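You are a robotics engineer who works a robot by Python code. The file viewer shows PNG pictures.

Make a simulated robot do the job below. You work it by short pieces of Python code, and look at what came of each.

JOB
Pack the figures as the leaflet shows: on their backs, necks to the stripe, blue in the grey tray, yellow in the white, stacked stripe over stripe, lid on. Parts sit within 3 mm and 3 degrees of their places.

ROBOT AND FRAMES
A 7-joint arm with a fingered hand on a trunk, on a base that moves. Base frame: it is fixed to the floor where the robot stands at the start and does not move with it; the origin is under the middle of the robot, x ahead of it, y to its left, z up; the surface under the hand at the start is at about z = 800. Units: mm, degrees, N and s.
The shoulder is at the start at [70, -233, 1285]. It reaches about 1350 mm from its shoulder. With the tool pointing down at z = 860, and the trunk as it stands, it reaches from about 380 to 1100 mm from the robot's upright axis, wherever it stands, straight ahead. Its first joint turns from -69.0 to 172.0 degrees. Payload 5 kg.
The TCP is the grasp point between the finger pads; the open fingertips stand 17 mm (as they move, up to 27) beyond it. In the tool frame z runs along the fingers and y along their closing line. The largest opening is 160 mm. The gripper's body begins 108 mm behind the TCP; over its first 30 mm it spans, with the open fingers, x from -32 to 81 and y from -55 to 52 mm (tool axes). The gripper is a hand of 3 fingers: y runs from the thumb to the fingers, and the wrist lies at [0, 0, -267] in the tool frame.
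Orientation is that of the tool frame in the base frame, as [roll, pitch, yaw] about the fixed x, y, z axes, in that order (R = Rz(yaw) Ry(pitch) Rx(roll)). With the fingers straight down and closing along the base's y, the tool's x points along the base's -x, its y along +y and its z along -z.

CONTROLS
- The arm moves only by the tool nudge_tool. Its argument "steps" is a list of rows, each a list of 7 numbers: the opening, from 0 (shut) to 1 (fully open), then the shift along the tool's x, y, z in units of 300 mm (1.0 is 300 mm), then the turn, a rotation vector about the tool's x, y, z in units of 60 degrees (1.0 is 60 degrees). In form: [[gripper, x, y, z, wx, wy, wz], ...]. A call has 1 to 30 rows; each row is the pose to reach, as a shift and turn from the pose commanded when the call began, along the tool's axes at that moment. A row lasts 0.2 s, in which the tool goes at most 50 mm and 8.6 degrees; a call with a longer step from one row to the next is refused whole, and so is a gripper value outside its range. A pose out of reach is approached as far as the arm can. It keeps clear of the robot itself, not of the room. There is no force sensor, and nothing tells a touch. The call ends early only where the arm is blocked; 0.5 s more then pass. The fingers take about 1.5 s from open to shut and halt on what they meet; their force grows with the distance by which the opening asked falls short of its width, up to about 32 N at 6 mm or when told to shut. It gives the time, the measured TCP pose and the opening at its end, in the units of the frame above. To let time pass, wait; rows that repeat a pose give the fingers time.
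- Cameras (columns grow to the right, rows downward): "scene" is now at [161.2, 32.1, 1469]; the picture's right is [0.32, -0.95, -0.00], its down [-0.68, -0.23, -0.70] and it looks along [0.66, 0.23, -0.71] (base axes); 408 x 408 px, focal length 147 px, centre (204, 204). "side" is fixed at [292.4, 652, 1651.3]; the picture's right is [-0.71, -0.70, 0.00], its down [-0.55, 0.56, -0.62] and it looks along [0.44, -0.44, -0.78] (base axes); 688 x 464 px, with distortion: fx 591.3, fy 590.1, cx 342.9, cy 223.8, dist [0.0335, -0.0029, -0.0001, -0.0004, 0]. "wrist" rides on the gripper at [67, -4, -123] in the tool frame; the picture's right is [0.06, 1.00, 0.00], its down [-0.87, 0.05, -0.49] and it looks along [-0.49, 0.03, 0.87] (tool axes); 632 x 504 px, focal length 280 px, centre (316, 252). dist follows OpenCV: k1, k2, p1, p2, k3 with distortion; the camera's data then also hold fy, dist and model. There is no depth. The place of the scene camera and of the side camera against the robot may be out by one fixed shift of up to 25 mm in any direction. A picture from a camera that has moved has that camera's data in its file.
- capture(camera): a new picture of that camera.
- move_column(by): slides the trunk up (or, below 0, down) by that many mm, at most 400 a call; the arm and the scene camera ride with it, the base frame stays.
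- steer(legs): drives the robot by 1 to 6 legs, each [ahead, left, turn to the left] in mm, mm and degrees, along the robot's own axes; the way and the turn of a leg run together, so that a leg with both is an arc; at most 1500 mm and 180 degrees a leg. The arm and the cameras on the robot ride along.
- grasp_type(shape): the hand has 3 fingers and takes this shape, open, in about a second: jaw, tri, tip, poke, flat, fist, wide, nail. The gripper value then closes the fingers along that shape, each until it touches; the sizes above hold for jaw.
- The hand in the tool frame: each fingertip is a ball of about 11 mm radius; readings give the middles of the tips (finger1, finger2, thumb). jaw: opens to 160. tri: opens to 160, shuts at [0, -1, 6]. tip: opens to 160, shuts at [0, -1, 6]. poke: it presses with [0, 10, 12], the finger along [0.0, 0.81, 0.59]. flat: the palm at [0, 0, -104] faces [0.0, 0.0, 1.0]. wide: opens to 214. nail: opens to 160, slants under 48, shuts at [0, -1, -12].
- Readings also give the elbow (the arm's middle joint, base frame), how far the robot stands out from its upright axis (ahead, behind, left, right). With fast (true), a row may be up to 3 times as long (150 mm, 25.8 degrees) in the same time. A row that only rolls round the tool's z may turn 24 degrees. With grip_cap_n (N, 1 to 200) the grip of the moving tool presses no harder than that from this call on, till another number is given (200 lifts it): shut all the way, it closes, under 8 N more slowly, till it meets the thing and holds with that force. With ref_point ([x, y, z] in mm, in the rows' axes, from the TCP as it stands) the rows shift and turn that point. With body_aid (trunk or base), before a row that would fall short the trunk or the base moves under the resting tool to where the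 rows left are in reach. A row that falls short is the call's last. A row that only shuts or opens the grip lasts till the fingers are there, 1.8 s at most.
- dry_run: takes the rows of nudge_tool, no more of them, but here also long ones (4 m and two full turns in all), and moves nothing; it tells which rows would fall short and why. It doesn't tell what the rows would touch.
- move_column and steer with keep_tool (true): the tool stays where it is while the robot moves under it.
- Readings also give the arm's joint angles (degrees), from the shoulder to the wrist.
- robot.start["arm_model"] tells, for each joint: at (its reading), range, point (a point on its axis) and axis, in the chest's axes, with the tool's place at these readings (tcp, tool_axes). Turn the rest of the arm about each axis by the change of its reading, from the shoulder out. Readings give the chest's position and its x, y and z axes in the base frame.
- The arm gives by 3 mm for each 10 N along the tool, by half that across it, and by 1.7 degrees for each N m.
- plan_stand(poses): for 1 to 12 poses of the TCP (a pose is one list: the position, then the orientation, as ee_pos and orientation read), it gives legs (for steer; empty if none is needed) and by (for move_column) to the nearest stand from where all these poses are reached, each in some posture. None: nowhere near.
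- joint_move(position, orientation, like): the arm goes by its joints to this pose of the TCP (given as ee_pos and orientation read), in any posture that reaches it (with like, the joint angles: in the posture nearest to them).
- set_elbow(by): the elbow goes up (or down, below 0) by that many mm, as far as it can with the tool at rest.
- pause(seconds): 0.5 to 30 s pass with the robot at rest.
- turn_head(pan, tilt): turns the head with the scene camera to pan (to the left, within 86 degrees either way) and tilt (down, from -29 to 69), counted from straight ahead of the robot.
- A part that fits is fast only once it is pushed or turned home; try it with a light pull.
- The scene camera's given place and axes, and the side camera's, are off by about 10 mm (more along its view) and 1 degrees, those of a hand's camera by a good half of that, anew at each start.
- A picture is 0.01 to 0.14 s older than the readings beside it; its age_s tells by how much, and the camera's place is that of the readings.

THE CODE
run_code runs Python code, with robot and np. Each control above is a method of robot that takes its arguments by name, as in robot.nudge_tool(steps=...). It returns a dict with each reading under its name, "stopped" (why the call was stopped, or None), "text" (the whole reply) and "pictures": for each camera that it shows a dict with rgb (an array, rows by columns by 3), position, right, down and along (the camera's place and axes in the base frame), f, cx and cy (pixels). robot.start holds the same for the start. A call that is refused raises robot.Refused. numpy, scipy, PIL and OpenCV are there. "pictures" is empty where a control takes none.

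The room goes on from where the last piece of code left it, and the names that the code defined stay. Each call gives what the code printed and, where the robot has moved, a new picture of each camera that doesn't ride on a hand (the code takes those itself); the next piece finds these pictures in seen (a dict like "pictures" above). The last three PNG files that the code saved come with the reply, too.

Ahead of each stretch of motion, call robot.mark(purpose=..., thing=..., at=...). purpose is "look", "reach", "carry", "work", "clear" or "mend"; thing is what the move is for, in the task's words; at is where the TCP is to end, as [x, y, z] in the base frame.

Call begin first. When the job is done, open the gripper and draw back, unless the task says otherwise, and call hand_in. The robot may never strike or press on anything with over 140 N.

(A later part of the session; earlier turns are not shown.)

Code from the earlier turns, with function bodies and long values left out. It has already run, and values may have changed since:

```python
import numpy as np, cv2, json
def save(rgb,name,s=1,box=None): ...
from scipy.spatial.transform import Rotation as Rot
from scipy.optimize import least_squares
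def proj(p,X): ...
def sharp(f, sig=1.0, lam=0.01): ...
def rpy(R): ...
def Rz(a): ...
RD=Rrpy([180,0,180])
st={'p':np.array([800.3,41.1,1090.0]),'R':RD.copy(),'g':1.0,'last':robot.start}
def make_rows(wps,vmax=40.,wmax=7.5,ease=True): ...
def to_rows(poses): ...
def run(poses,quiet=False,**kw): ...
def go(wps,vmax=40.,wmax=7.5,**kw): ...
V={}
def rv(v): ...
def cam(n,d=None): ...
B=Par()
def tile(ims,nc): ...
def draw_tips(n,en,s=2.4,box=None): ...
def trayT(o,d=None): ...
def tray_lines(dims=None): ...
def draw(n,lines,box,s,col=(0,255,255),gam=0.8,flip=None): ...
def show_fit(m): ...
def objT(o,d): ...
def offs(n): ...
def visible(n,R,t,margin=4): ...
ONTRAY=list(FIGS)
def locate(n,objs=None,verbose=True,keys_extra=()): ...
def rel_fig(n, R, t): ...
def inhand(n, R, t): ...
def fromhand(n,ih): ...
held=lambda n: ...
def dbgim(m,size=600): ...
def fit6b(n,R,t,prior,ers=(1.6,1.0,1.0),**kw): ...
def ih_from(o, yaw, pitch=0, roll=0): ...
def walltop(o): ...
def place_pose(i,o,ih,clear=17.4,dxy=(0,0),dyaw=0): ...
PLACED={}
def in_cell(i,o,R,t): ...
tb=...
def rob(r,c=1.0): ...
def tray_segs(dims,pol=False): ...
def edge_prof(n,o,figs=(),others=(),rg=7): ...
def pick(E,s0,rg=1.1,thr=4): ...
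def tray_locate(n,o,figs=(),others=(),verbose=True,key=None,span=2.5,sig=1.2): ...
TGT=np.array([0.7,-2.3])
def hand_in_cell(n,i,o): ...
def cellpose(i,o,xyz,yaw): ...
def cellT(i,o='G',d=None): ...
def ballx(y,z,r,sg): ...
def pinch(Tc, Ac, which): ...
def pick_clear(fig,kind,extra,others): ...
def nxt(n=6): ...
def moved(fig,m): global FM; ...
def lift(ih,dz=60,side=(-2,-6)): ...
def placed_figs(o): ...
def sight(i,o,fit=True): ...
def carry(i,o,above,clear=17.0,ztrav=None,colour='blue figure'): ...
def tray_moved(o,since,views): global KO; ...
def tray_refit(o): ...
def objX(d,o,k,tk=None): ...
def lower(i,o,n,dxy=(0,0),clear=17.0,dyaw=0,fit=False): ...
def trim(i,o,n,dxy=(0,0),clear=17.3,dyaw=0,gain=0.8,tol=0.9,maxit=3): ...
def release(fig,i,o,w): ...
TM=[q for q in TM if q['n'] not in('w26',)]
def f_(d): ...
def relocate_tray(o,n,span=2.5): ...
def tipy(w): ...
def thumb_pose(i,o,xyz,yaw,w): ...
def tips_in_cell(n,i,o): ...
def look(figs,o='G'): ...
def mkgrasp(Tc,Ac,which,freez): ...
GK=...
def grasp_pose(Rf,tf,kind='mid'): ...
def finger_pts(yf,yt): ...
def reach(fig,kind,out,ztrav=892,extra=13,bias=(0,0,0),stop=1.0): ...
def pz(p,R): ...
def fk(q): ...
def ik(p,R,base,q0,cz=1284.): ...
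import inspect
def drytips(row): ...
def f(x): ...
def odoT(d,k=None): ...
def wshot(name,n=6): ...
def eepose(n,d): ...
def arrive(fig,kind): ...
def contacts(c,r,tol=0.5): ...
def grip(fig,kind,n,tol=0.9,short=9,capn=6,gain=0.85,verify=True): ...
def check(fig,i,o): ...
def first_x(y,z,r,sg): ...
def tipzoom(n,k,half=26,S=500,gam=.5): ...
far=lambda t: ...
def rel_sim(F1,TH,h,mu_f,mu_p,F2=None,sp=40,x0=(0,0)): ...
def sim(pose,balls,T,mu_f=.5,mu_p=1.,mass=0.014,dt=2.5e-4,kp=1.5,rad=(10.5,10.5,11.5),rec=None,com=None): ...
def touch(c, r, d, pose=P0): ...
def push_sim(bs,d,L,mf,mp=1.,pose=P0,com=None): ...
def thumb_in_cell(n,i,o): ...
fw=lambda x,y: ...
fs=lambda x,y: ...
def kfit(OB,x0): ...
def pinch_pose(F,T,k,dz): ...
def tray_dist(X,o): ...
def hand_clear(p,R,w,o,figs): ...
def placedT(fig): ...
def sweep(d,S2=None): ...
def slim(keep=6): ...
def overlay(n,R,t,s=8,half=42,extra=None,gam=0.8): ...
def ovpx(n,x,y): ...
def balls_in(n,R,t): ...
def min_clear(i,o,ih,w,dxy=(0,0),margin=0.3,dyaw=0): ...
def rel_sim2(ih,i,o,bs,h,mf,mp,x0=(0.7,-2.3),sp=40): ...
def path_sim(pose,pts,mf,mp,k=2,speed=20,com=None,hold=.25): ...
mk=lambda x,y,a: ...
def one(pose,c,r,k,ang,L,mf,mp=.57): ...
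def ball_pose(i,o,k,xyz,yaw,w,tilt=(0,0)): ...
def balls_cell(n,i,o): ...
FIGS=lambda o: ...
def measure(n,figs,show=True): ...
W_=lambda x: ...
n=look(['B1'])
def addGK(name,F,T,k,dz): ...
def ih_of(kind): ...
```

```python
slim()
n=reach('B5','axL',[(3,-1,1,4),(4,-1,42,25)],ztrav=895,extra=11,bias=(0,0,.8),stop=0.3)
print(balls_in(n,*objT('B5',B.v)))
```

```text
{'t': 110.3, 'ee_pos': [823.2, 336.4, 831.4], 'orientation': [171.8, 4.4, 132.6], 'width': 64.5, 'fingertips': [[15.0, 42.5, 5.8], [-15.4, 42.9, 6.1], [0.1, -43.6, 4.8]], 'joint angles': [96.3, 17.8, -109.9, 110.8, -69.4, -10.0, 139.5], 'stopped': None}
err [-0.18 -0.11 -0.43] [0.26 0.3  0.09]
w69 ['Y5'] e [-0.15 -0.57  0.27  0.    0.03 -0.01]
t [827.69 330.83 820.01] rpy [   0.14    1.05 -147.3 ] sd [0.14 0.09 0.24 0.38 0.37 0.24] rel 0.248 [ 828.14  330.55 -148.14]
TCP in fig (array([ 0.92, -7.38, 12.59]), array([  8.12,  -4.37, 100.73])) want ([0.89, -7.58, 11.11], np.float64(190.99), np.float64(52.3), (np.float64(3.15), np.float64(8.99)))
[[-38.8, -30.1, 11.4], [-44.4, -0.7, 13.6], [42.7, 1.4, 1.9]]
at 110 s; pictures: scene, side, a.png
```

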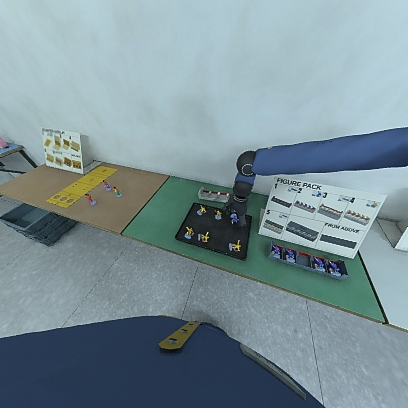

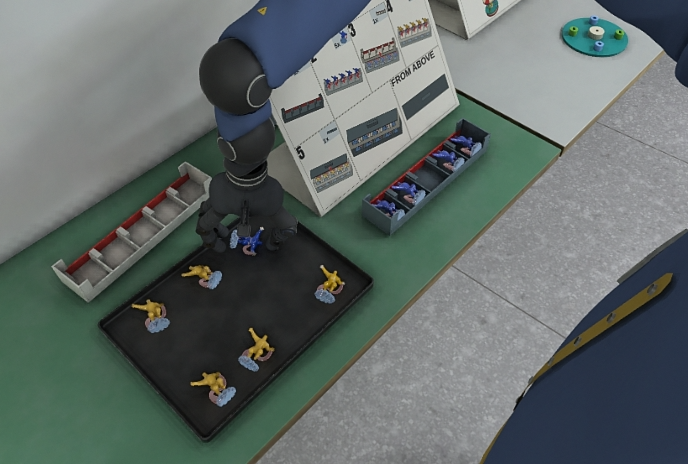

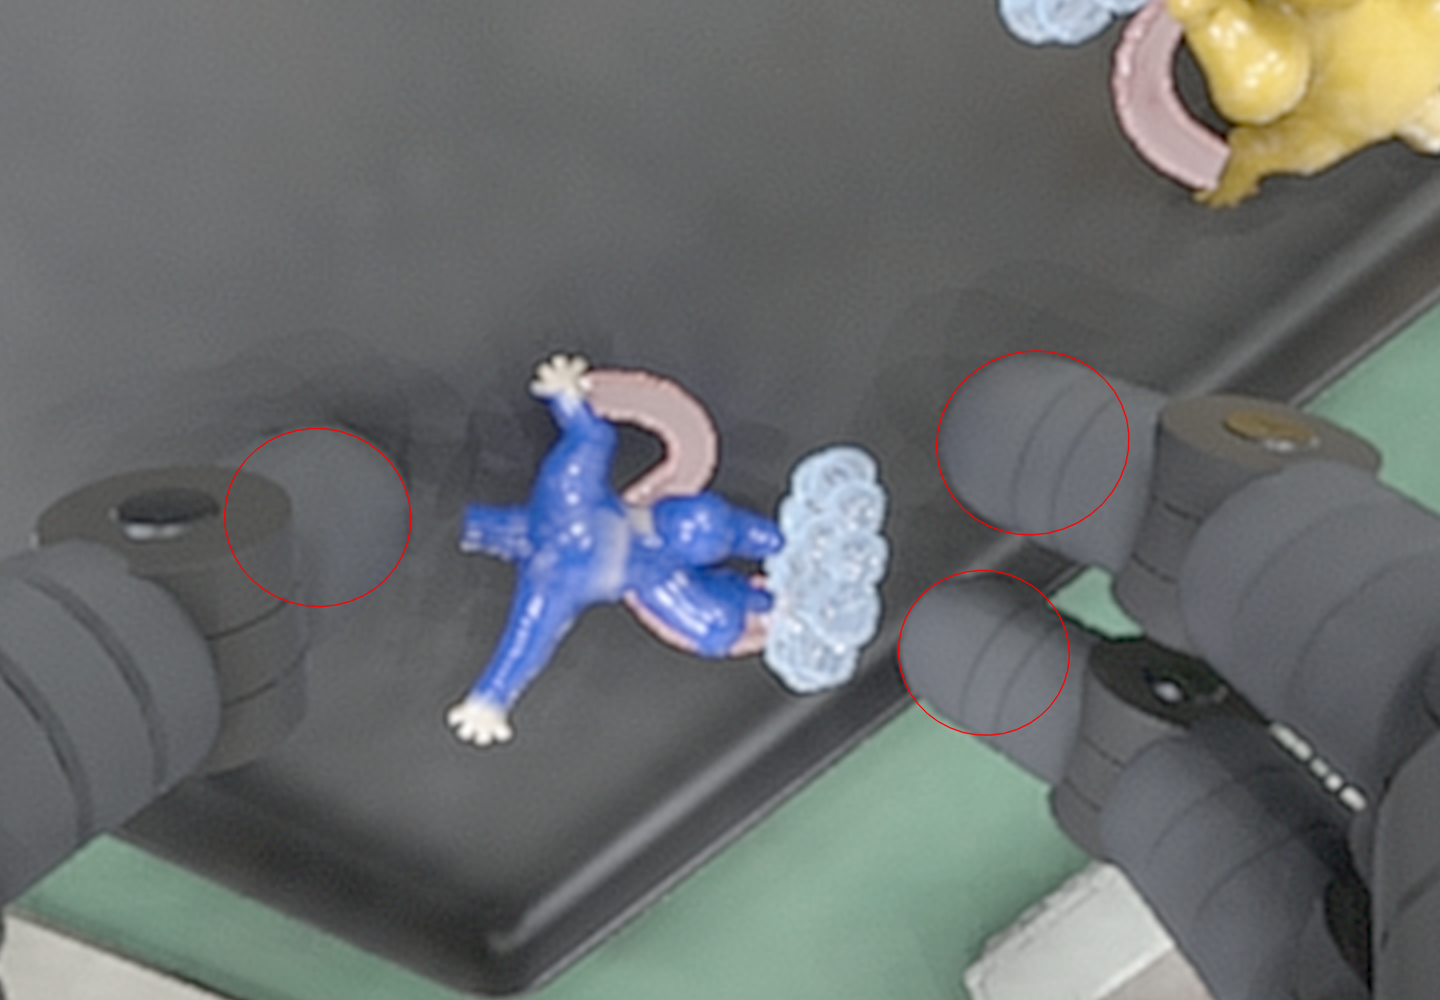

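```python
def figfit(n,fig,pr=[5,5,.3,1,1,6]): return fit6b(n,*objT(fig,B.v),pr,ers=(1.6,1.0,1.0),figs=[objT(f,B.v) for f in ONTRAY if f!=fig])
def grip(fig,kind,n,tol=0.9,short=8,capn=3,gain=0.7):
    w=GK[kind][2]
    for it in range(3):
        m=figfit(n,fig); a=rpy(m['R']); Rf=Rz(.5*(a[2]-.55*a[1])+.5*B.v[fig][2]); t0=objT(fig,B.v)[1]
        c=cam(n)['position']; tf=c+(m['t']-c)*(t0[2]-c[2])/(m['t'][2]-c[2]); pg,Rg=grasp_pose(Rf,tf,kind)
        te,Re=eepose(n,B.v); err=te-pg; ae=np.degrees(Rot.from_matrix(Re@Rg.T).as_rotvec()[2]); el=Rf.T@err; print(n,'err in fig',el,'yaw %.2f'%ae,'fig',tf-t0,a,'rel %.3f'%m['rel'])
        if (np.abs(el)/[1.6,1,1]).max()<tol*(1+.25*it) and abs(ae)<1.2: break
        if it==2: print('NOT CLOSED'); return n,None
        g=min(st['g'],(w+7-3.2*it)/160)
        r=run([(st['p']-gain*err,Rz(-ae*gain)@st['R'],g)],quiet=True); n=nxt(5); locate(n,[f for f in ONTRAY if f[0]=='Y'],verbose=False) if any(f[0]=='Y' and visible(n,*objT(f,B.v))>.85 for f in ONTRAY) else None
    r=run([(st['p'].copy(),st['R'].copy(),(w-short)/160)],grip_cap_n=capn); e_=B.v['e_'+n]+eepose(n,{'odo1':B.v['odo1']})[0]
    n=nxt(); B.v['e_'+n][:3]=(te-eepose(n,B.v)[0])*.5
    m=figfit(n,fig,[5,5,.3,3,3,8]); print(n,show_fit(m),'TCP in fig',rel_fig(n,m['R'],m['t']),balls_in(n,m['R'],m['t']))
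    save(draw_tips(n,n,4,(150,110,510,360)),'a.png'); return n,m
_g=inspect.getsource(grip).replace("; e_=B.v['e_'+n]+eepose(n,{'odo1':B.v['odo1']})[0]",""); exec(_g)
n,m=grip('B5','axL',n)
```

```text
w69 err in fig [-0.15  0.54  1.48] yaw -0.01 fig [-0.32  0.2   0.  ] [   0.54    1.61 -147.08] rel 0.040
w70 err in fig [-0.66  0.06 -0.16] yaw -0.03 fig [-0.28  0.27  0.  ] [   0.48    1.69 -146.97] rel 0.040
{'t': 112.0, 'ee_pos': [823.2, 337.5, 829.9], 'orientation': [171.8, 4.5, 132.6], 'width': 47.2, 'fingertips': [[15.5, 32.1, 5.1], [-14.5, 35.3, 7.0], [-0.2, -35.3, 4.9]], 'joint angles': [96.2, 17.7, -109.9, 110.8, -69.3, -10.1, 139.4], 'stopped': None}
err [ 0.11  0.72 -0.9 ] [0.18 0.23 0.09]
w71 t [829.51 331.32 819.59] rpy [  -0.28    1.08 -148.11] sd [0.21 0.14 0.37 0.39 0.39 0.27] rel 0.033 TCP in fig (array([ 1.72, -8.04, 10.84]), array([  7.04,  -4.56, 100.8 ])) [[-29.6, -29.1, 7.7], [-35.2, 0.3, 10.1], [35.3, -0.9, 2.0]]
at 112 s; pictures: scene, side, a.png
```

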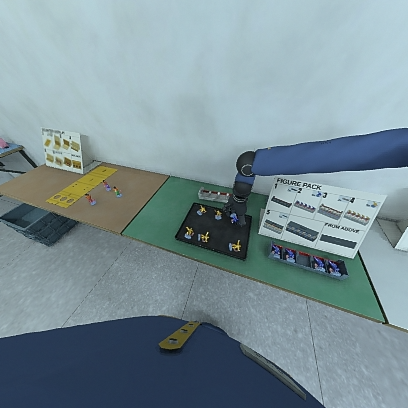

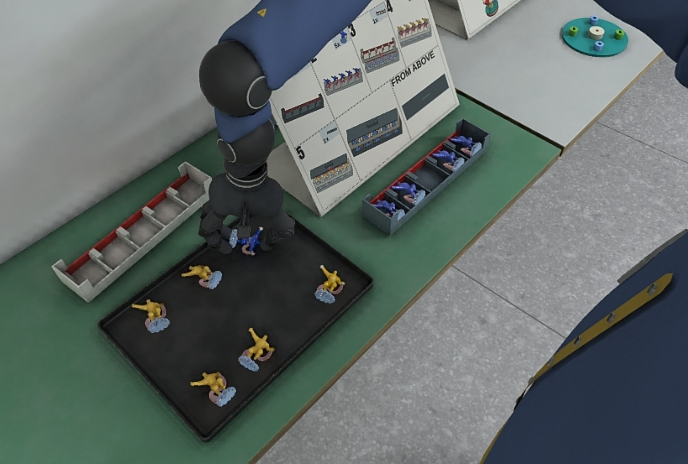

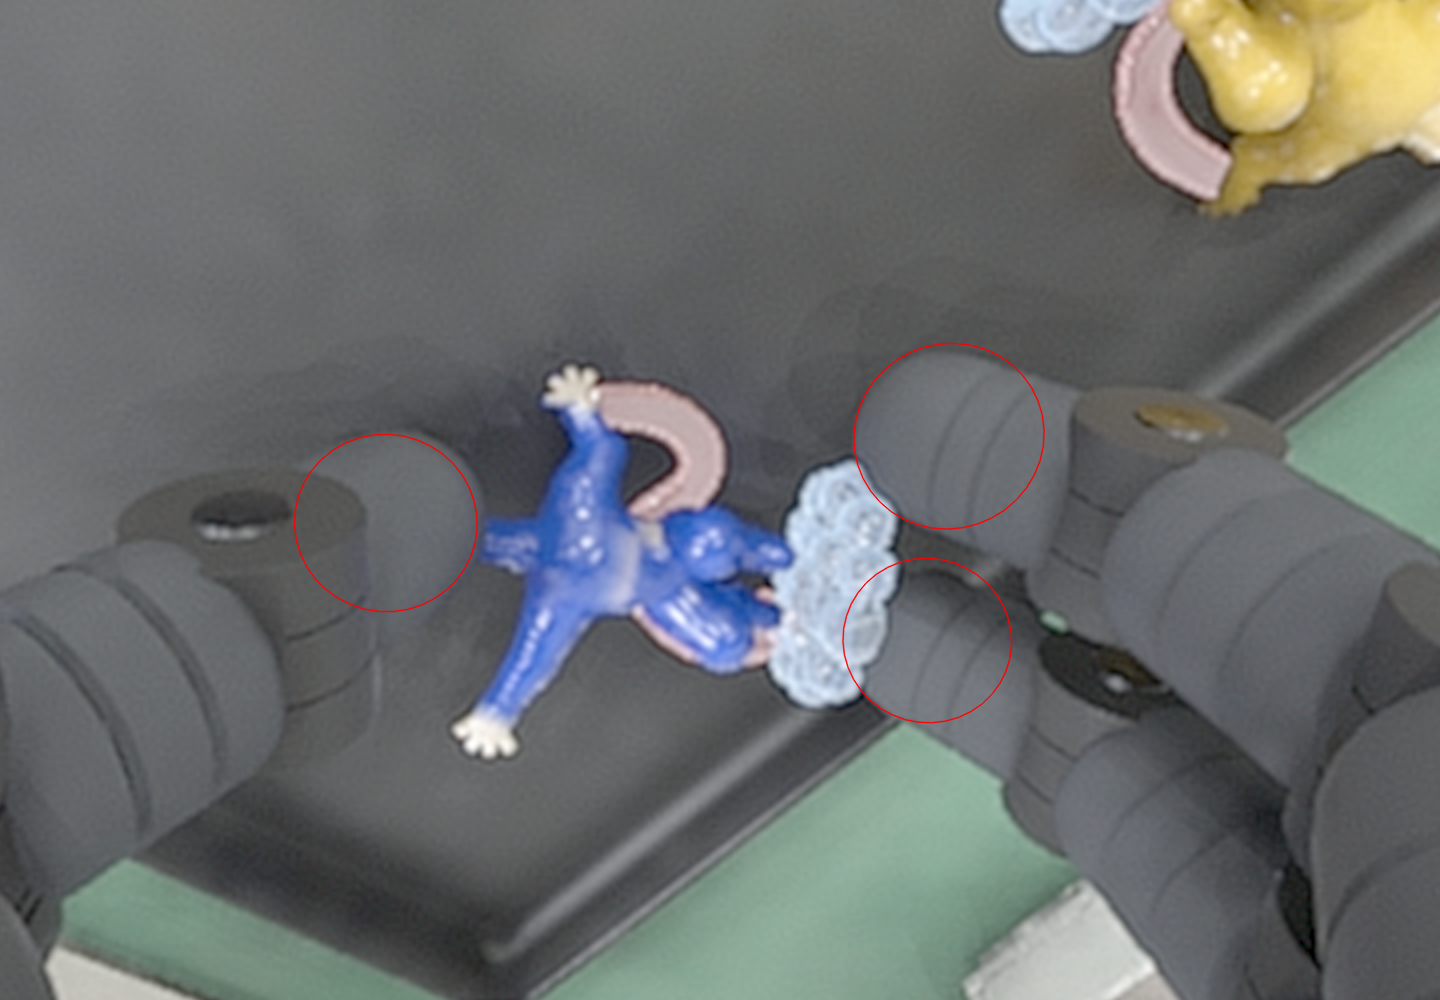

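```python
def set_ih(n,m):
    a=rpy(m['R']); return inhand(n,Rz(a[2]-.4*a[1]),m['t'])
ONTRAY.remove('B5'); IH=set_ih(n,m); ph,Rh=place_pose(2,'G',IH,22)
robot.mark(purpose='carry',thing='blue figure',at=ph.round(1).tolist())
n,m=lift(IH,dz=52,side=(-6,-6)); print(balls_in(n,m['R'],m['t']))
```

```text
{'t': 113.3, 'ee_pos': [817.0, 330.9, 881.2], 'orientation': [171.8, 4.5, 132.6], 'width': 46.5, 'fingertips': [[15.5, 32.1, 5.1], [-14.5, 35.3, 7.0], [-0.2, -35.3, 4.9]], 'joint angles': [99.6, 19.0, -107.7, 113.6, -71.6, -6.9, 141.3], 'stopped': None}
err [-0.09  0.12 -1.6 ] [0.18 0.23 0.09]
t [822.89 324.82 870.23] rpy [  -0.08    1.52 -148.23] sd [0.21 0.14 0.37 0.4  0.4  0.28] rel 0.032
(array([ 1.27, -8.06, 11.33]), array([  6.67,  -4.3 , 100.95]))
tips in fig [[-27.7, -29.3, 8.8], [-36.7, -0.5, 9.6], [35.0, -0.7, 2.4]]
[[-29.6, -29.1, 8.0], [-35.3, 0.3, 10.2], [34.5, -1.0, 2.7]]
at 113 s; pictures: scene, side, a.png
```

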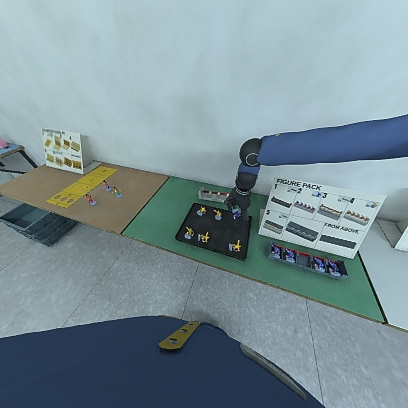

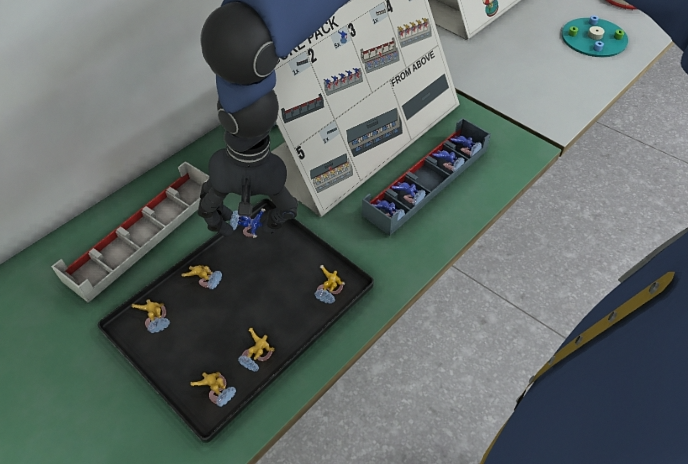

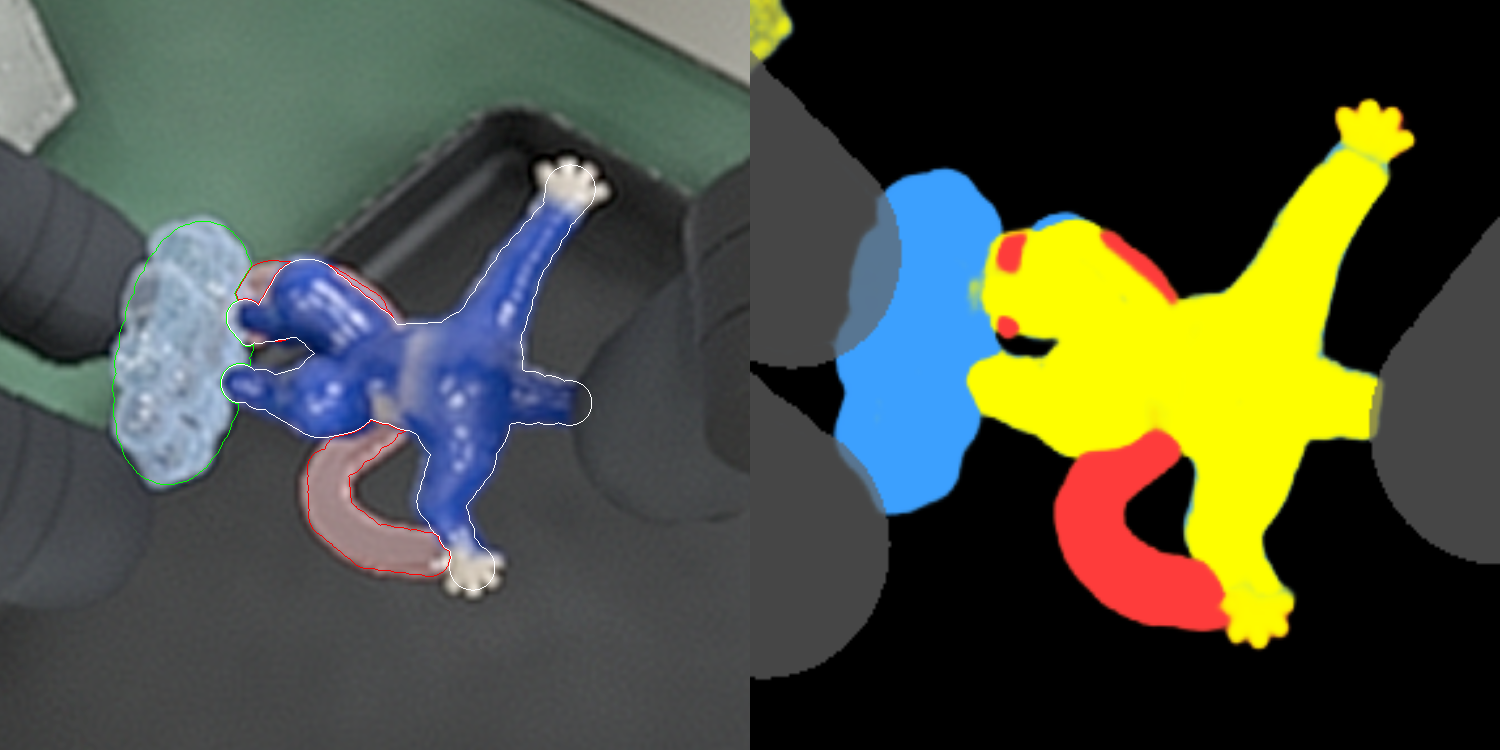

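```python
def slerp(Ra,Rb,u): return rv(np.degrees(Rot.from_matrix(Rb@Ra.T).as_rotvec())*u)@Ra
def yaw_interp(Ra,Rb,u,sg=None):
    ya,yb=rpy(Ra@RD.T)[2],rpy(Rb@RD.T)[2]; d=(yb-ya+180)%360-180
    if sg is not None and d*sg<0: d+=360*sg
    return Rz(ya+d*u)@slerp(Rz(-ya)@Ra,Rz(-yb)@Rb,u)
def bez(P,k=10):
    P=np.array(P,float); out=[]
    for u in np.linspace(0,1,k+1)[1:]:
        Q=P.copy()
        while len(Q)>1: Q=Q[:-1]*(1-u)+Q[1:]*u
        out.append((Q[0],u))
    return out
def carry2(i,o,cl,dxy=(0.4,0.6),above=16,xarc=625,dyaw=0,sg=None,ztop=None,dryonly=False):
    ph,Rh=place_pose(i,o,IH,cl,dxy,dyaw); p0=st['p'].copy(); R0=st['R'].copy(); zt=(walltop(o)+60) if ztop is None else ztop; e=np.r_[ph[0]-8,ph[1],zt]
    wps=[(q,yaw_interp(R0,Rh,min(1,u*1.05),sg),None,45) for q,u in bez([p0,[xarc+25,p0[1]*.6+e[1]*.4,max(zt,p0[2])+5],[xarc-25,e[1]+10,zt+5],e])]
    wps+=[(ph+[-1,0,max(above+10,zt-ph[2]-8)],Rh,None,20),(ph+[0,0,above],Rh,None,16)]
    poses=make_rows(wps,45,8.2); dr=robot.dry_run(steps=to_rows([poses[int(j)] for j in np.linspace(0,len(poses)-1,min(30,len(poses)))]))['text']; print(len(poses),dr.split('\n')[0])
    if dryonly: return poses
    assert dr.startswith('every row'),dr
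    run(poses); return sight2(i,o)
def sight2(i,o):
    n=nxt(); TM.append(tray_locate(n,o,held(n)+placed_figs(o)))
    m=fit6b(n,*fromhand(n,IH),[5,5,.4,5,4,10],ers=(2.0,1.6,1.0,1.0),boxes=tb(o),figs=placed_figs(o)); print('IH',in_cell(i,o,*fromhand(n,IH)),'fit',in_cell(i,o,m['R'],m['t']),'rel %.3f'%m['rel'],balls_in(n,m['R'],m['t']),hand_clear(*eepose(n,B.v),V[n]['width'],o,{}))
    R,t=trayT(o); save(draw(n,[l@R.T+t for l in tray_lines()],(150,90,490,380),3,flip=False,gam=.7),'a.png'); return n,m
cl=min_clear(2,'G',IH,47.5,(.4,.6)); print(cl)
n,m=carry2(2,'G',cl)
```

```text
21.5
21 every row is in reach
{'t': 118.0, 'ee_pos': [704.4, -15.7, 860.8], 'orientation': [171.7, 4.3, -78.6], 'width': 46.5, 'fingertips': [[15.5, 32.1, 5.1], [-14.5, 35.3, 7.0], [-0.2, -35.3, 4.9]], 'joint angles': [105.9, 54.5, -120.1, 124.4, -71.9, 7.0, -33.8], 'stopped': None}
err [ 0.3  -2.83 -1.15] [-0.22  0.11 -0.19]
w73 edges 194/195 cross 128 med 0.39 e_w73 [ 0.13 -0.38 -0.16 -0.01 -0.01 -0.01] tcp [703.94 -15.42 860.24]
IH (array([ 1.24, -4.47, 24.92]), array([-0.2 ,  0.05, -0.23])) fit (array([ 1.36, -4.31, 24.6 ]), array([-0.63,  1.43, -0.12])) rel 0.038 [[-29.3, -29.4, 7.7], [-35.0, -0.0, 10.2], [34.8, -1.0, 2.6]] {'tray': [18.3, 20.6, 12.1]}
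at 118 s; pictures: scene, side, a.png
```

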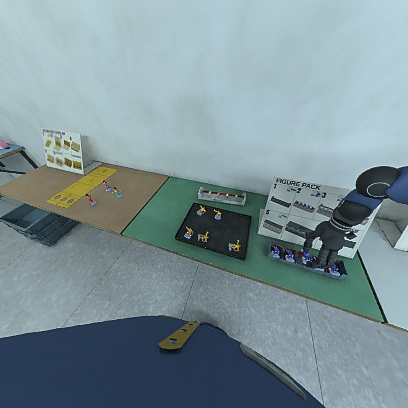

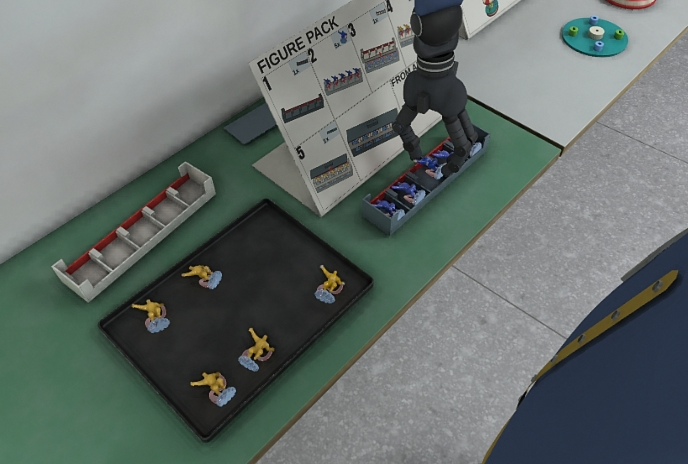

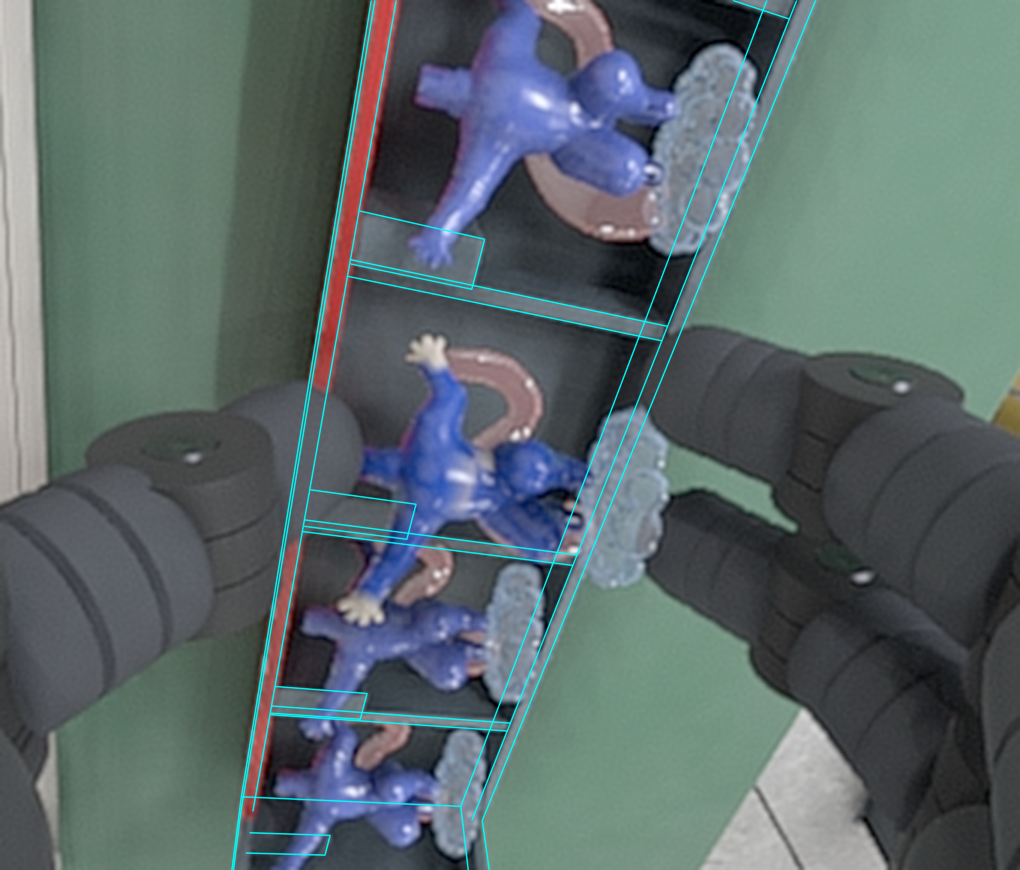

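```python
def lower2(i,o,n,cl,dxy=(0.4,0.6),k=0.6,dyaw=0):
    ph,Rh=place_pose(i,o,IH,cl,dxy,dyaw); dp,dR=offs(n); pc=ph+dp*[k,k,.7]; Rc=dR@Rh; dz=st['p'][2]-pc[2]
    go([(pc+[0,0,dz*.55],Rc,None,8),(pc,Rc,None,6)]); return sight2(i,o)
def trim2(i,o,n,cl,dxy=(0.4,0.6),dyaw=0,tol=0.85,maxit=3):
    ph,Rh=place_pose(i,o,IH,cl,dxy,dyaw)
    for it in range(maxit):
        te,Re=eepose(n,B.v); err=te-ph; ae=np.degrees(Rot.from_matrix(Re@Rh.T).as_rotvec()[2]); print('err',err,round(ae,2))
        if np.abs(err[:2]).max()<tol+.15*it and -0.9<err[2]<1.5 and abs(ae)<0.8: return n,True
        if it==maxit-1: break
        g=np.array([.7,.7,0.6 if err[2]>0 else .9]); run([(st['p']-g*err,Rz(-ae*.8)@st['R'],st['g'])],quiet=True); n,_=sight2(i,o)
    return n,False
n,m=lower2(2,'G',n,cl+.3)
```

```text
{'t': 119.0, 'ee_pos': [702.0, -12.3, 847.2], 'orientation': [171.7, 4.9, -78.1], 'width': 46.5, 'fingertips': [[15.5, 32.1, 5.1], [-14.5, 35.3, 7.0], [-0.2, -35.3, 4.9]], 'joint angles': [104.5, 54.4, -120.2, 124.0, -70.9, 6.3, -34.8], 'stopped': None}
err [-2.2  -0.95 -0.24] [0.17 0.28 0.08]
w74 edges 184/195 cross 128 med 0.29 e_w74 [ 0.66 -0.87 -0.45 -0.04 -0.   -0.  ] tcp [702.77 -13.12 847.29]
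IH (array([-0.02, -2.07, 12.06]), array([0.36, 0.27, 0.23])) fit (array([ 0.21, -1.93, 11.94]), array([0.08, 1.77, 0.58])) rel 0.042 [[-29.5, -29.2, 7.5], [-35.2, 0.2, 9.9], [34.7, -1.1, 2.4]] {'tray': [5.2, 8.1, 1.4]}
at 119 s; pictures: scene, side, a.png
```

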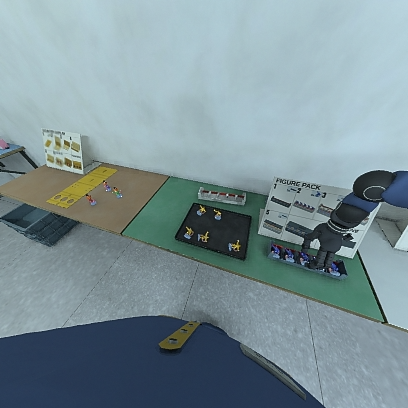

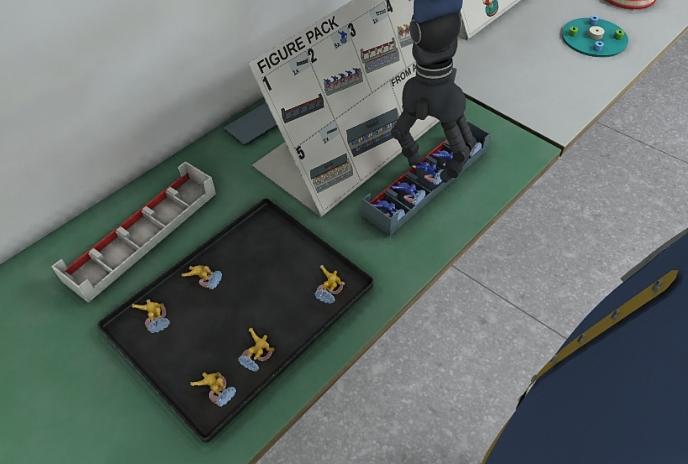

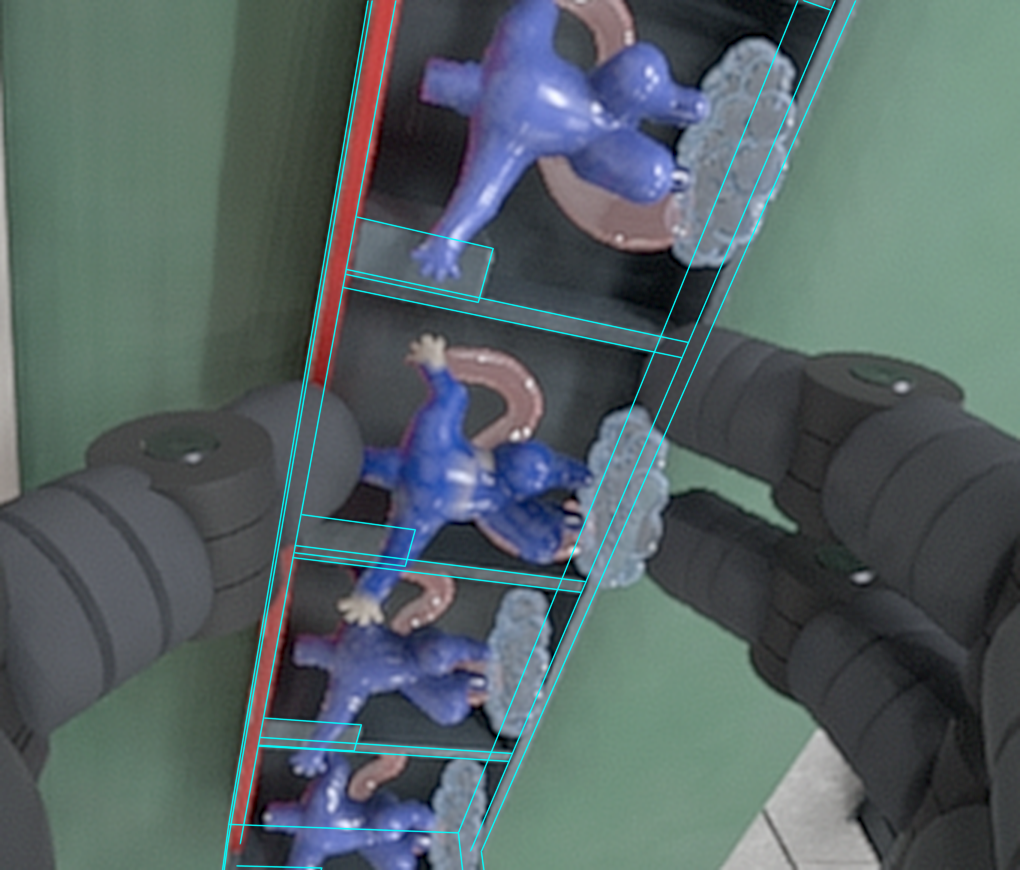

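```python
def check(fig,i,o):
    PLACED.pop(fig,None); n=nxt(); Rf,tf=cellT(i,o); TM.append(tray_locate(n,o,[(Rf,tf)]+placed_figs(o)))
    PLACED[fig]=(o,i,np.r_[TGT,-.3],0.); measure(n,[fig]); print('hand',hand_in_cell(n,i,o)); return n,None
n,ok=trim2(2,'G',n,cl+.3)
if ok: n,m=release('B5',2,'G',60); measure(n,['B1','B5','B2'])
```

```text
err [-1.33 -0.24  1.04] 0.23
w75 edges 184/195 cross 130 med 0.35 e_w75 [-0.3  -0.67  0.14 -0.01  0.   -0.01] tcp [704.1  -12.88 846.5 ]
IH (array([ 1.32, -1.84, 11.27]), array([0.38, 0.22, 0.24])) fit (array([ 1.23, -1.71, 11.04]), array([0.29, 1.33, 0.41])) rel 0.038 [[-29.2, -29.3, 8.0], [-34.9, 0.1, 10.3], [35.1, -0.9, 2.3]] {'tray': [4.5, 7.1, 0.8]}
err [-0.   -0.    0.26] 0.24
{'t': 120.7, 'ee_pos': [704.8, -11.9, 845.9], 'orientation': [171.8, 4.8, -78.1], 'width': 60.7, 'fingertips': [[15.6, 39.2, 7.0], [-14.1, 41.5, 5.9], [0.4, -42.1, 4.5]], 'joint angles': [104.4, 54.3, -120.2, 123.7, -70.9, 6.2, -34.8], 'stopped': None}
err [-0.33 -0.72 -0.91] [0.09 0.16 0.26]
w76 edges 198/206 cross 134 med 0.37 e_w76 [-0.4  -0.61  0.13 -0.01  0.   -0.01] tcp [704.18 -12.86 845.96]
B5 LIES [-0.34 -3.52 -0.35] [1.05 1.69 0.16] yaw~-0.8 rel 0.037
hand (array([ 3.47, -9.86, 21.51]), array([  8.28,  -4.86, 101.37]))
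B1 LIES [ 1.77 -3.51  0.03] [-0.46  2.29  2.7 ] yaw~1.4 rel 0.038
B5 LIES [-0.34 -3.52 -0.36] [1.1  1.8  0.24] yaw~-0.8 rel 0.037
B2 LIES [ 0.12 -3.56  0.1 ] [0.41 0.97 0.45] yaw~-0.1 rel 0.040
at 121 s; pictures: scene, side, a.png, b.png
```

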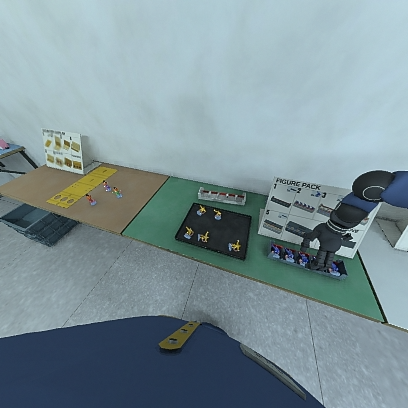

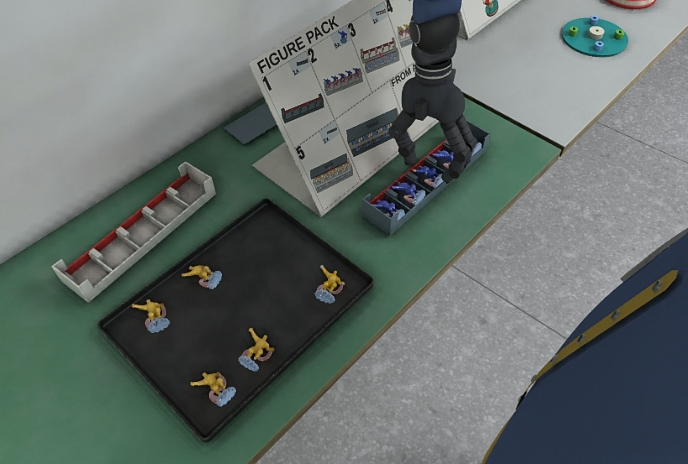

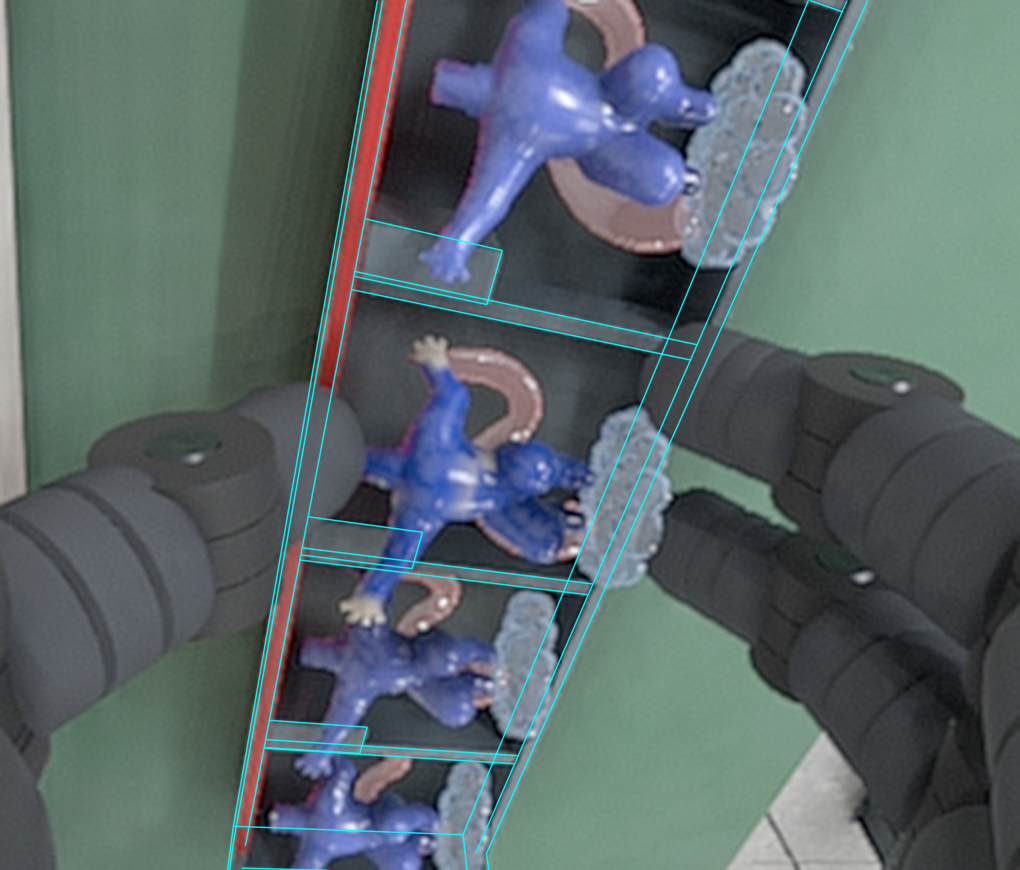

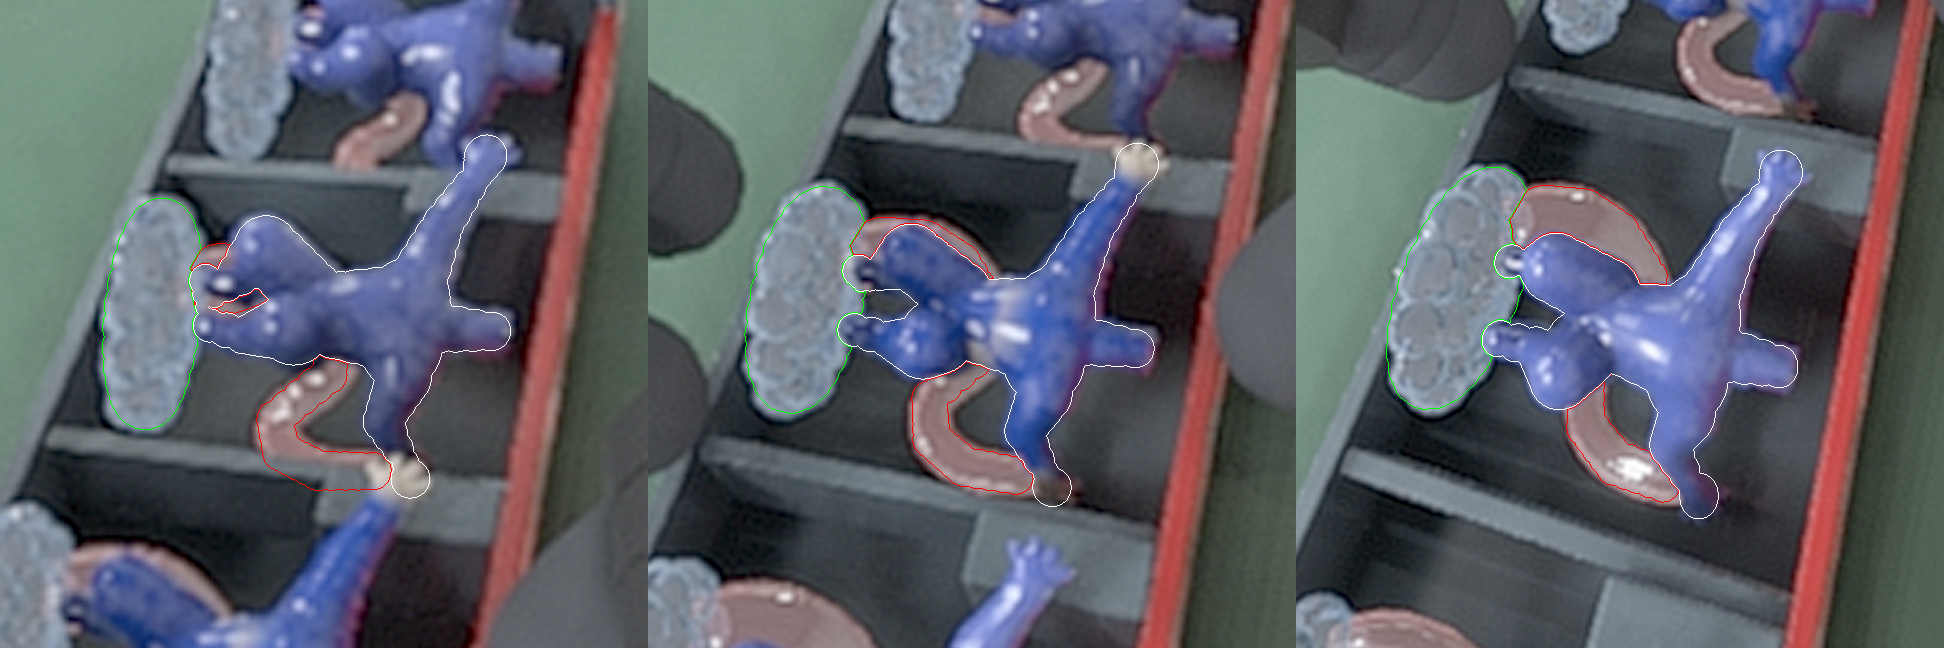

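```python
TGT[:]=[1.3,-2.8]
def crop(n,X,half,S=700,gam=.7,lines=()):
    c=cam(n); uv=proj(c,X)[0]; sc=c['f']/((np.array(X)-c['position'])@c['along']); h=half*sc; u=np.linspace(-h,h,S); sg=-1 if n[0]=='w' else 1
    U,W=np.meshgrid(uv[0]+sg*u,uv[1]+sg*u); p=V[n]; src=p['sh'] if 'sh' in p else p['rgb']
    im=cv2.remap(src,(U-.5).astype(np.float32),(W-.5).astype(np.float32),cv2.INTER_CUBIC); im=(255*(im/255.)**gam).astype(np.uint8)
    for ln in lines:
        q=(proj(c,ln)-uv)*sg/h*(S-1)/2+(S-1)/2; cv2.polylines(im,[np.round(q*8).astype(np.int32)],False,(0,255,255),1,cv2.LINE_AA,3)
    p['ov']=(uv,sg,h,S); return im
Rw,tw=trayT('W')
for k in V:
    if k[0]=='w':
        c=cam(k); q=(tw-c['position']); uv=proj(c,np.array([tw+Rw@[0,s,0] for s in(-140,0,140)]))
        if q@c['along']>0 and ((uv>0)&(uv<[632,504])).all(1).any(): print(k,c['position'].round(0),uv.round(0).tolist())
save(np.hstack([crop('w2',tw+Rw@[-30,-100,0],70,gam=.6),crop('w2',tw+Rw@[-30,100,0],70,gam=.6)]),'a.png')
```

```text
w0 [ 735.   36. 1209.] [[461.0, 279.0], [543.0, 274.0], [626.0, 270.0]]
w1 [ 675.  195. 1154.] [[370.0, 322.0], [455.0, 318.0], [542.0, 313.0]]
w2 [ 637.  380. 1059.] [[247.0, 385.0], [347.0, 381.0], [449.0, 376.0]]
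w3 [ 637.  380. 1059.] [[248.0, 385.0], [347.0, 381.0], [449.0, 376.0]]
w23 [723.  42. 964.] [[-123.0, 345.0], [-42.0, 441.0], [8.0, 499.0]]
w4 [ 656.  308. 1005.] [[-191.0, 152.0], [-24.0, 309.0], [74.0, 401.0]]
w5 [660. 310. 951.] [[-370.0, 161.0], [-105.0, 354.0], [31.0, 452.0]]
w6 [659. 308. 948.] [[-375.0, 167.0], [-107.0, 358.0], [30.0, 455.0]]
w7 [ 662.  302. 1010.] [[-167.0, 154.0], [-10.0, 307.0], [82.0, 397.0]]
w8 [700. -12. 992.] [[35.0, 411.0], [95.0, 472.0], [136.0, 515.0]]
w9 [700. -11. 961.] [[4.0, 439.0], [73.0, 500.0], [120.0, 541.0]]
w10 [700. -14. 961.] [[1.0, 438.0], [70.0, 499.0], [117.0, 540.0]]
w11 [700. -13. 961.] [[1.0, 439.0], [70.0, 499.0], [117.0, 540.0]]
w12 [710. -11. 960.] [[-0.0, 437.0], [69.0, 499.0], [115.0, 540.0]]
w13 [697. 266. 950.] [[94.0, 411.0], [235.0, 462.0], [339.0, 500.0]]
w14 [694. 263. 950.] [[96.0, 414.0], [236.0, 464.0], [339.0, 502.0]]
w15 [695. 263. 950.] [[97.0, 413.0], [236.0, 464.0], [339.0, 501.0]]
w16 [695. 263. 951.] [[97.0, 412.0], [237.0, 463.0], [339.0, 501.0]]
w17 [ 692.  257. 1008.] [[138.0, 361.0], [250.0, 410.0], [337.0, 449.0]]
w18 [694. 263. 948.] [[100.0, 416.0], [241.0, 466.0], [344.0, 502.0]]
w19 [695. 265. 947.] [[97.0, 417.0], [239.0, 467.0], [343.0, 504.0]]
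w20 [695. 266. 947.] [[97.0, 417.0], [239.0, 467.0], [343.0, 503.0]]
w21 [ 693.  261. 1005.] [[139.0, 363.0], [253.0, 412.0], [341.0, 449.0]]
w22 [717.  43. 995.] [[-79.0, 314.0], [-15.0, 408.0], [26.0, 469.0]]
w24 [723.  41. 962.] [[-129.0, 348.0], [-46.0, 444.0], [5.0, 502.0]]
w25 [722.  42. 962.] [[-130.0, 348.0], [-47.0, 444.0], [4.0, 502.0]]
w26 [721.  43. 961.] [[-133.0, 349.0], [-49.0, 445.0], [2.0, 504.0]]
w27 [721.  43. 961.] [[-133.0, 349.0], [-49.0, 445.0], [2.0, 504.0]]
w28 [729.  43. 965.] [[-109.0, 345.0], [-32.0, 440.0], [15.0, 499.0]]
w29 [730.  42. 974.] [[-93.0, 338.0], [-22.0, 431.0], [23.0, 490.0]]
w30 [681.  44. 967.] [[-48.0, 395.0], [36.0, 470.0], [90.0, 519.0]]
w31 [675.  44. 967.] [[-54.0, 393.0], [30.0, 468.0], [86.0, 517.0]]
w32 [672.  45. 967.] [[-60.0, 392.0], [26.0, 468.0], [82.0, 518.0]]
w33 [714. -13. 964.] [[17.0, 434.0], [82.0, 495.0], [126.0, 537.0]]
w34 [718. -13. 963.] [[20.0, 435.0], [85.0, 496.0], [129.0, 537.0]]
w40 [ 695. -182.  997.] [[165.0, 462.0], [208.0, 489.0], [240.0, 509.0]]
w41 [ 698. -182.  960.] [[159.0, 490.0], [205.0, 514.0], [239.0, 532.0]]
w42 [ 698. -183.  960.] [[159.0, 490.0], [205.0, 514.0], [239.0, 532.0]]
w43 [ 698. -183.  960.] [[159.0, 490.0], [205.0, 514.0], [239.0, 531.0]]
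w44 [ 686. -146.  961.] [[139.0, 482.0], [191.0, 509.0], [228.0, 528.0]]
w45 [ 687. -156.  963.] [[143.0, 483.0], [193.0, 509.0], [230.0, 528.0]]
w46 [ 685. -157.  963.] [[143.0, 482.0], [193.0, 508.0], [229.0, 527.0]]
w47 [ 698. -173.  960.] [[155.0, 488.0], [203.0, 513.0], [237.0, 531.0]]
w48 [ 694. -172.  960.] [[153.0, 488.0], [201.0, 513.0], [236.0, 530.0]]
w55 [ 707. -130.  980.] [[50.0, 472.0], [98.0, 517.0], [133.0, 549.0]]
w60 [ 743. -145.  969.] [[-30.0, 449.0], [27.0, 487.0], [65.0, 512.0]]
w61 [ 739. -145.  955.] [[-52.0, 464.0], [12.0, 500.0], [53.0, 523.0]]
w62 [ 741. -146.  954.] [[-52.0, 464.0], [12.0, 501.0], [53.0, 524.0]]
w63 [ 740. -146.  954.] [[-52.0, 466.0], [12.0, 502.0], [53.0, 525.0]]
w64 [718. -15. 962.] [[-33.0, 416.0], [33.0, 484.0], [77.0, 529.0]]
w65 [727.  -7. 963.] [[-25.0, 412.0], [40.0, 481.0], [83.0, 527.0]]
w66 [696.  -3. 964.] [[-60.0, 405.0], [13.0, 476.0], [61.0, 523.0]]
w67 [695.  -3. 965.] [[-61.0, 404.0], [12.0, 475.0], [60.0, 522.0]]
w68 [693.  -3. 964.] [[-64.0, 404.0], [10.0, 475.0], [59.0, 522.0]]
w69 [757. 376. 944.] [[421.0, 362.0], [570.0, 255.0], [822.0, 77.0]]
w70 [757. 377. 942.] [[421.0, 364.0], [571.0, 257.0], [825.0, 77.0]]
w71 [757. 377. 942.] [[421.0, 364.0], [571.0, 257.0], [825.0, 78.0]]
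w72 [751. 371. 993.] [[407.0, 320.0], [528.0, 223.0], [713.0, 74.0]]
at 121 s; pictures: a.png
```

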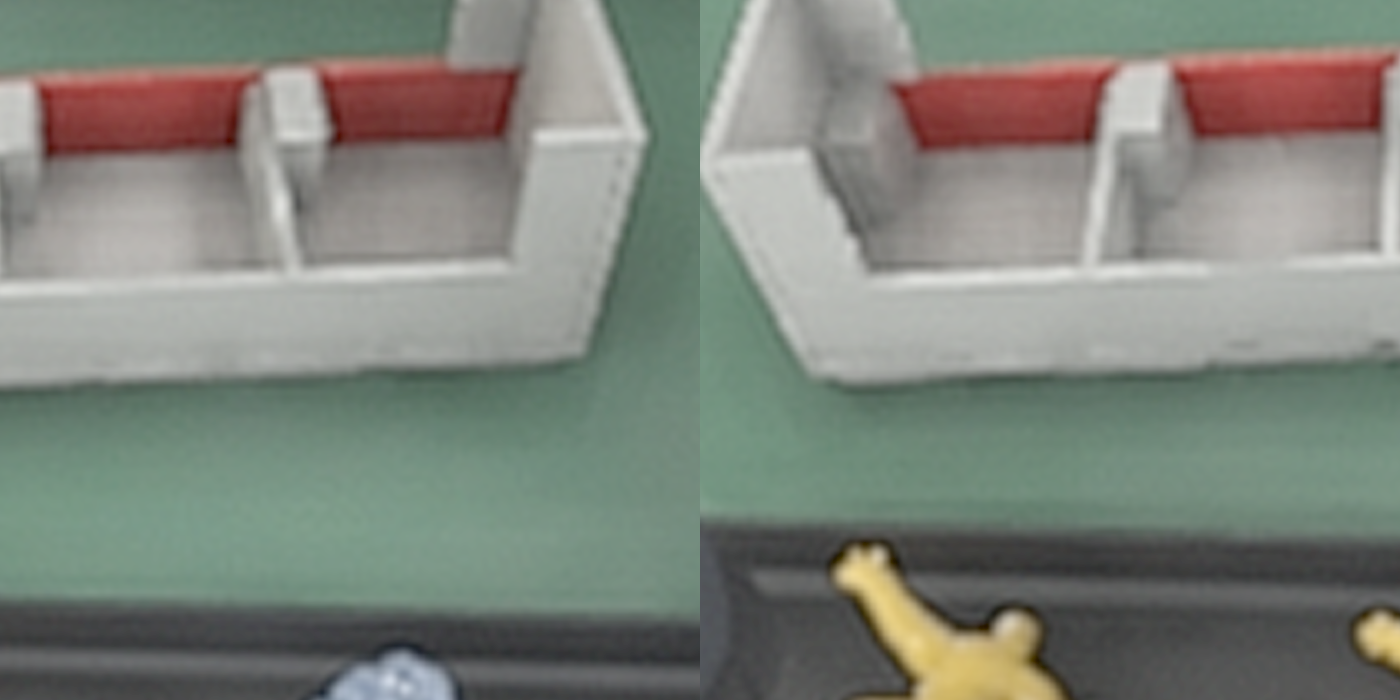

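```python
for k in('w15','w17','w19'):
    V[k]['sh']=sharp(V[k]['rgb'].astype(np.float32),0.9,0.006)
def foot_lines(o,ins=3.7,h=6.2):
    R,t=trayT(o); L,W=B.v['tray'][:2]; a,b=W-ins,L-ins
    return [np.array([[-a,b,-h],[-a,-b,-h],[a,-b,-h]])@R.T+t,np.array([[-W,L,0],[-W,-L,0],[W,-L,0]])@R.T+t]
ims=[crop('w19',tw+Rw@[-30,-120,0],45,S=600,gam=.8),crop('w19',tw+Rw@[-30,110,0],45,S=600,gam=.8),crop('w71',tw+Rw@[-30,110,0],45,S=600,gam=.8)]
ims+=[crop('w19',tw+Rw@[-30,-120,0],45,S=600,gam=.8,lines=foot_lines('W')),crop('w19',tw+Rw@[-30,110,0],45,S=600,gam=.8,lines=foot_lines('W')),crop('w71',tw+Rw@[-30,110,0],45,S=600,gam=.8,lines=foot_lines('W'))]
save(tile(ims,3),'a.png')
```

```text
at 121 s; pictures: a.png
```

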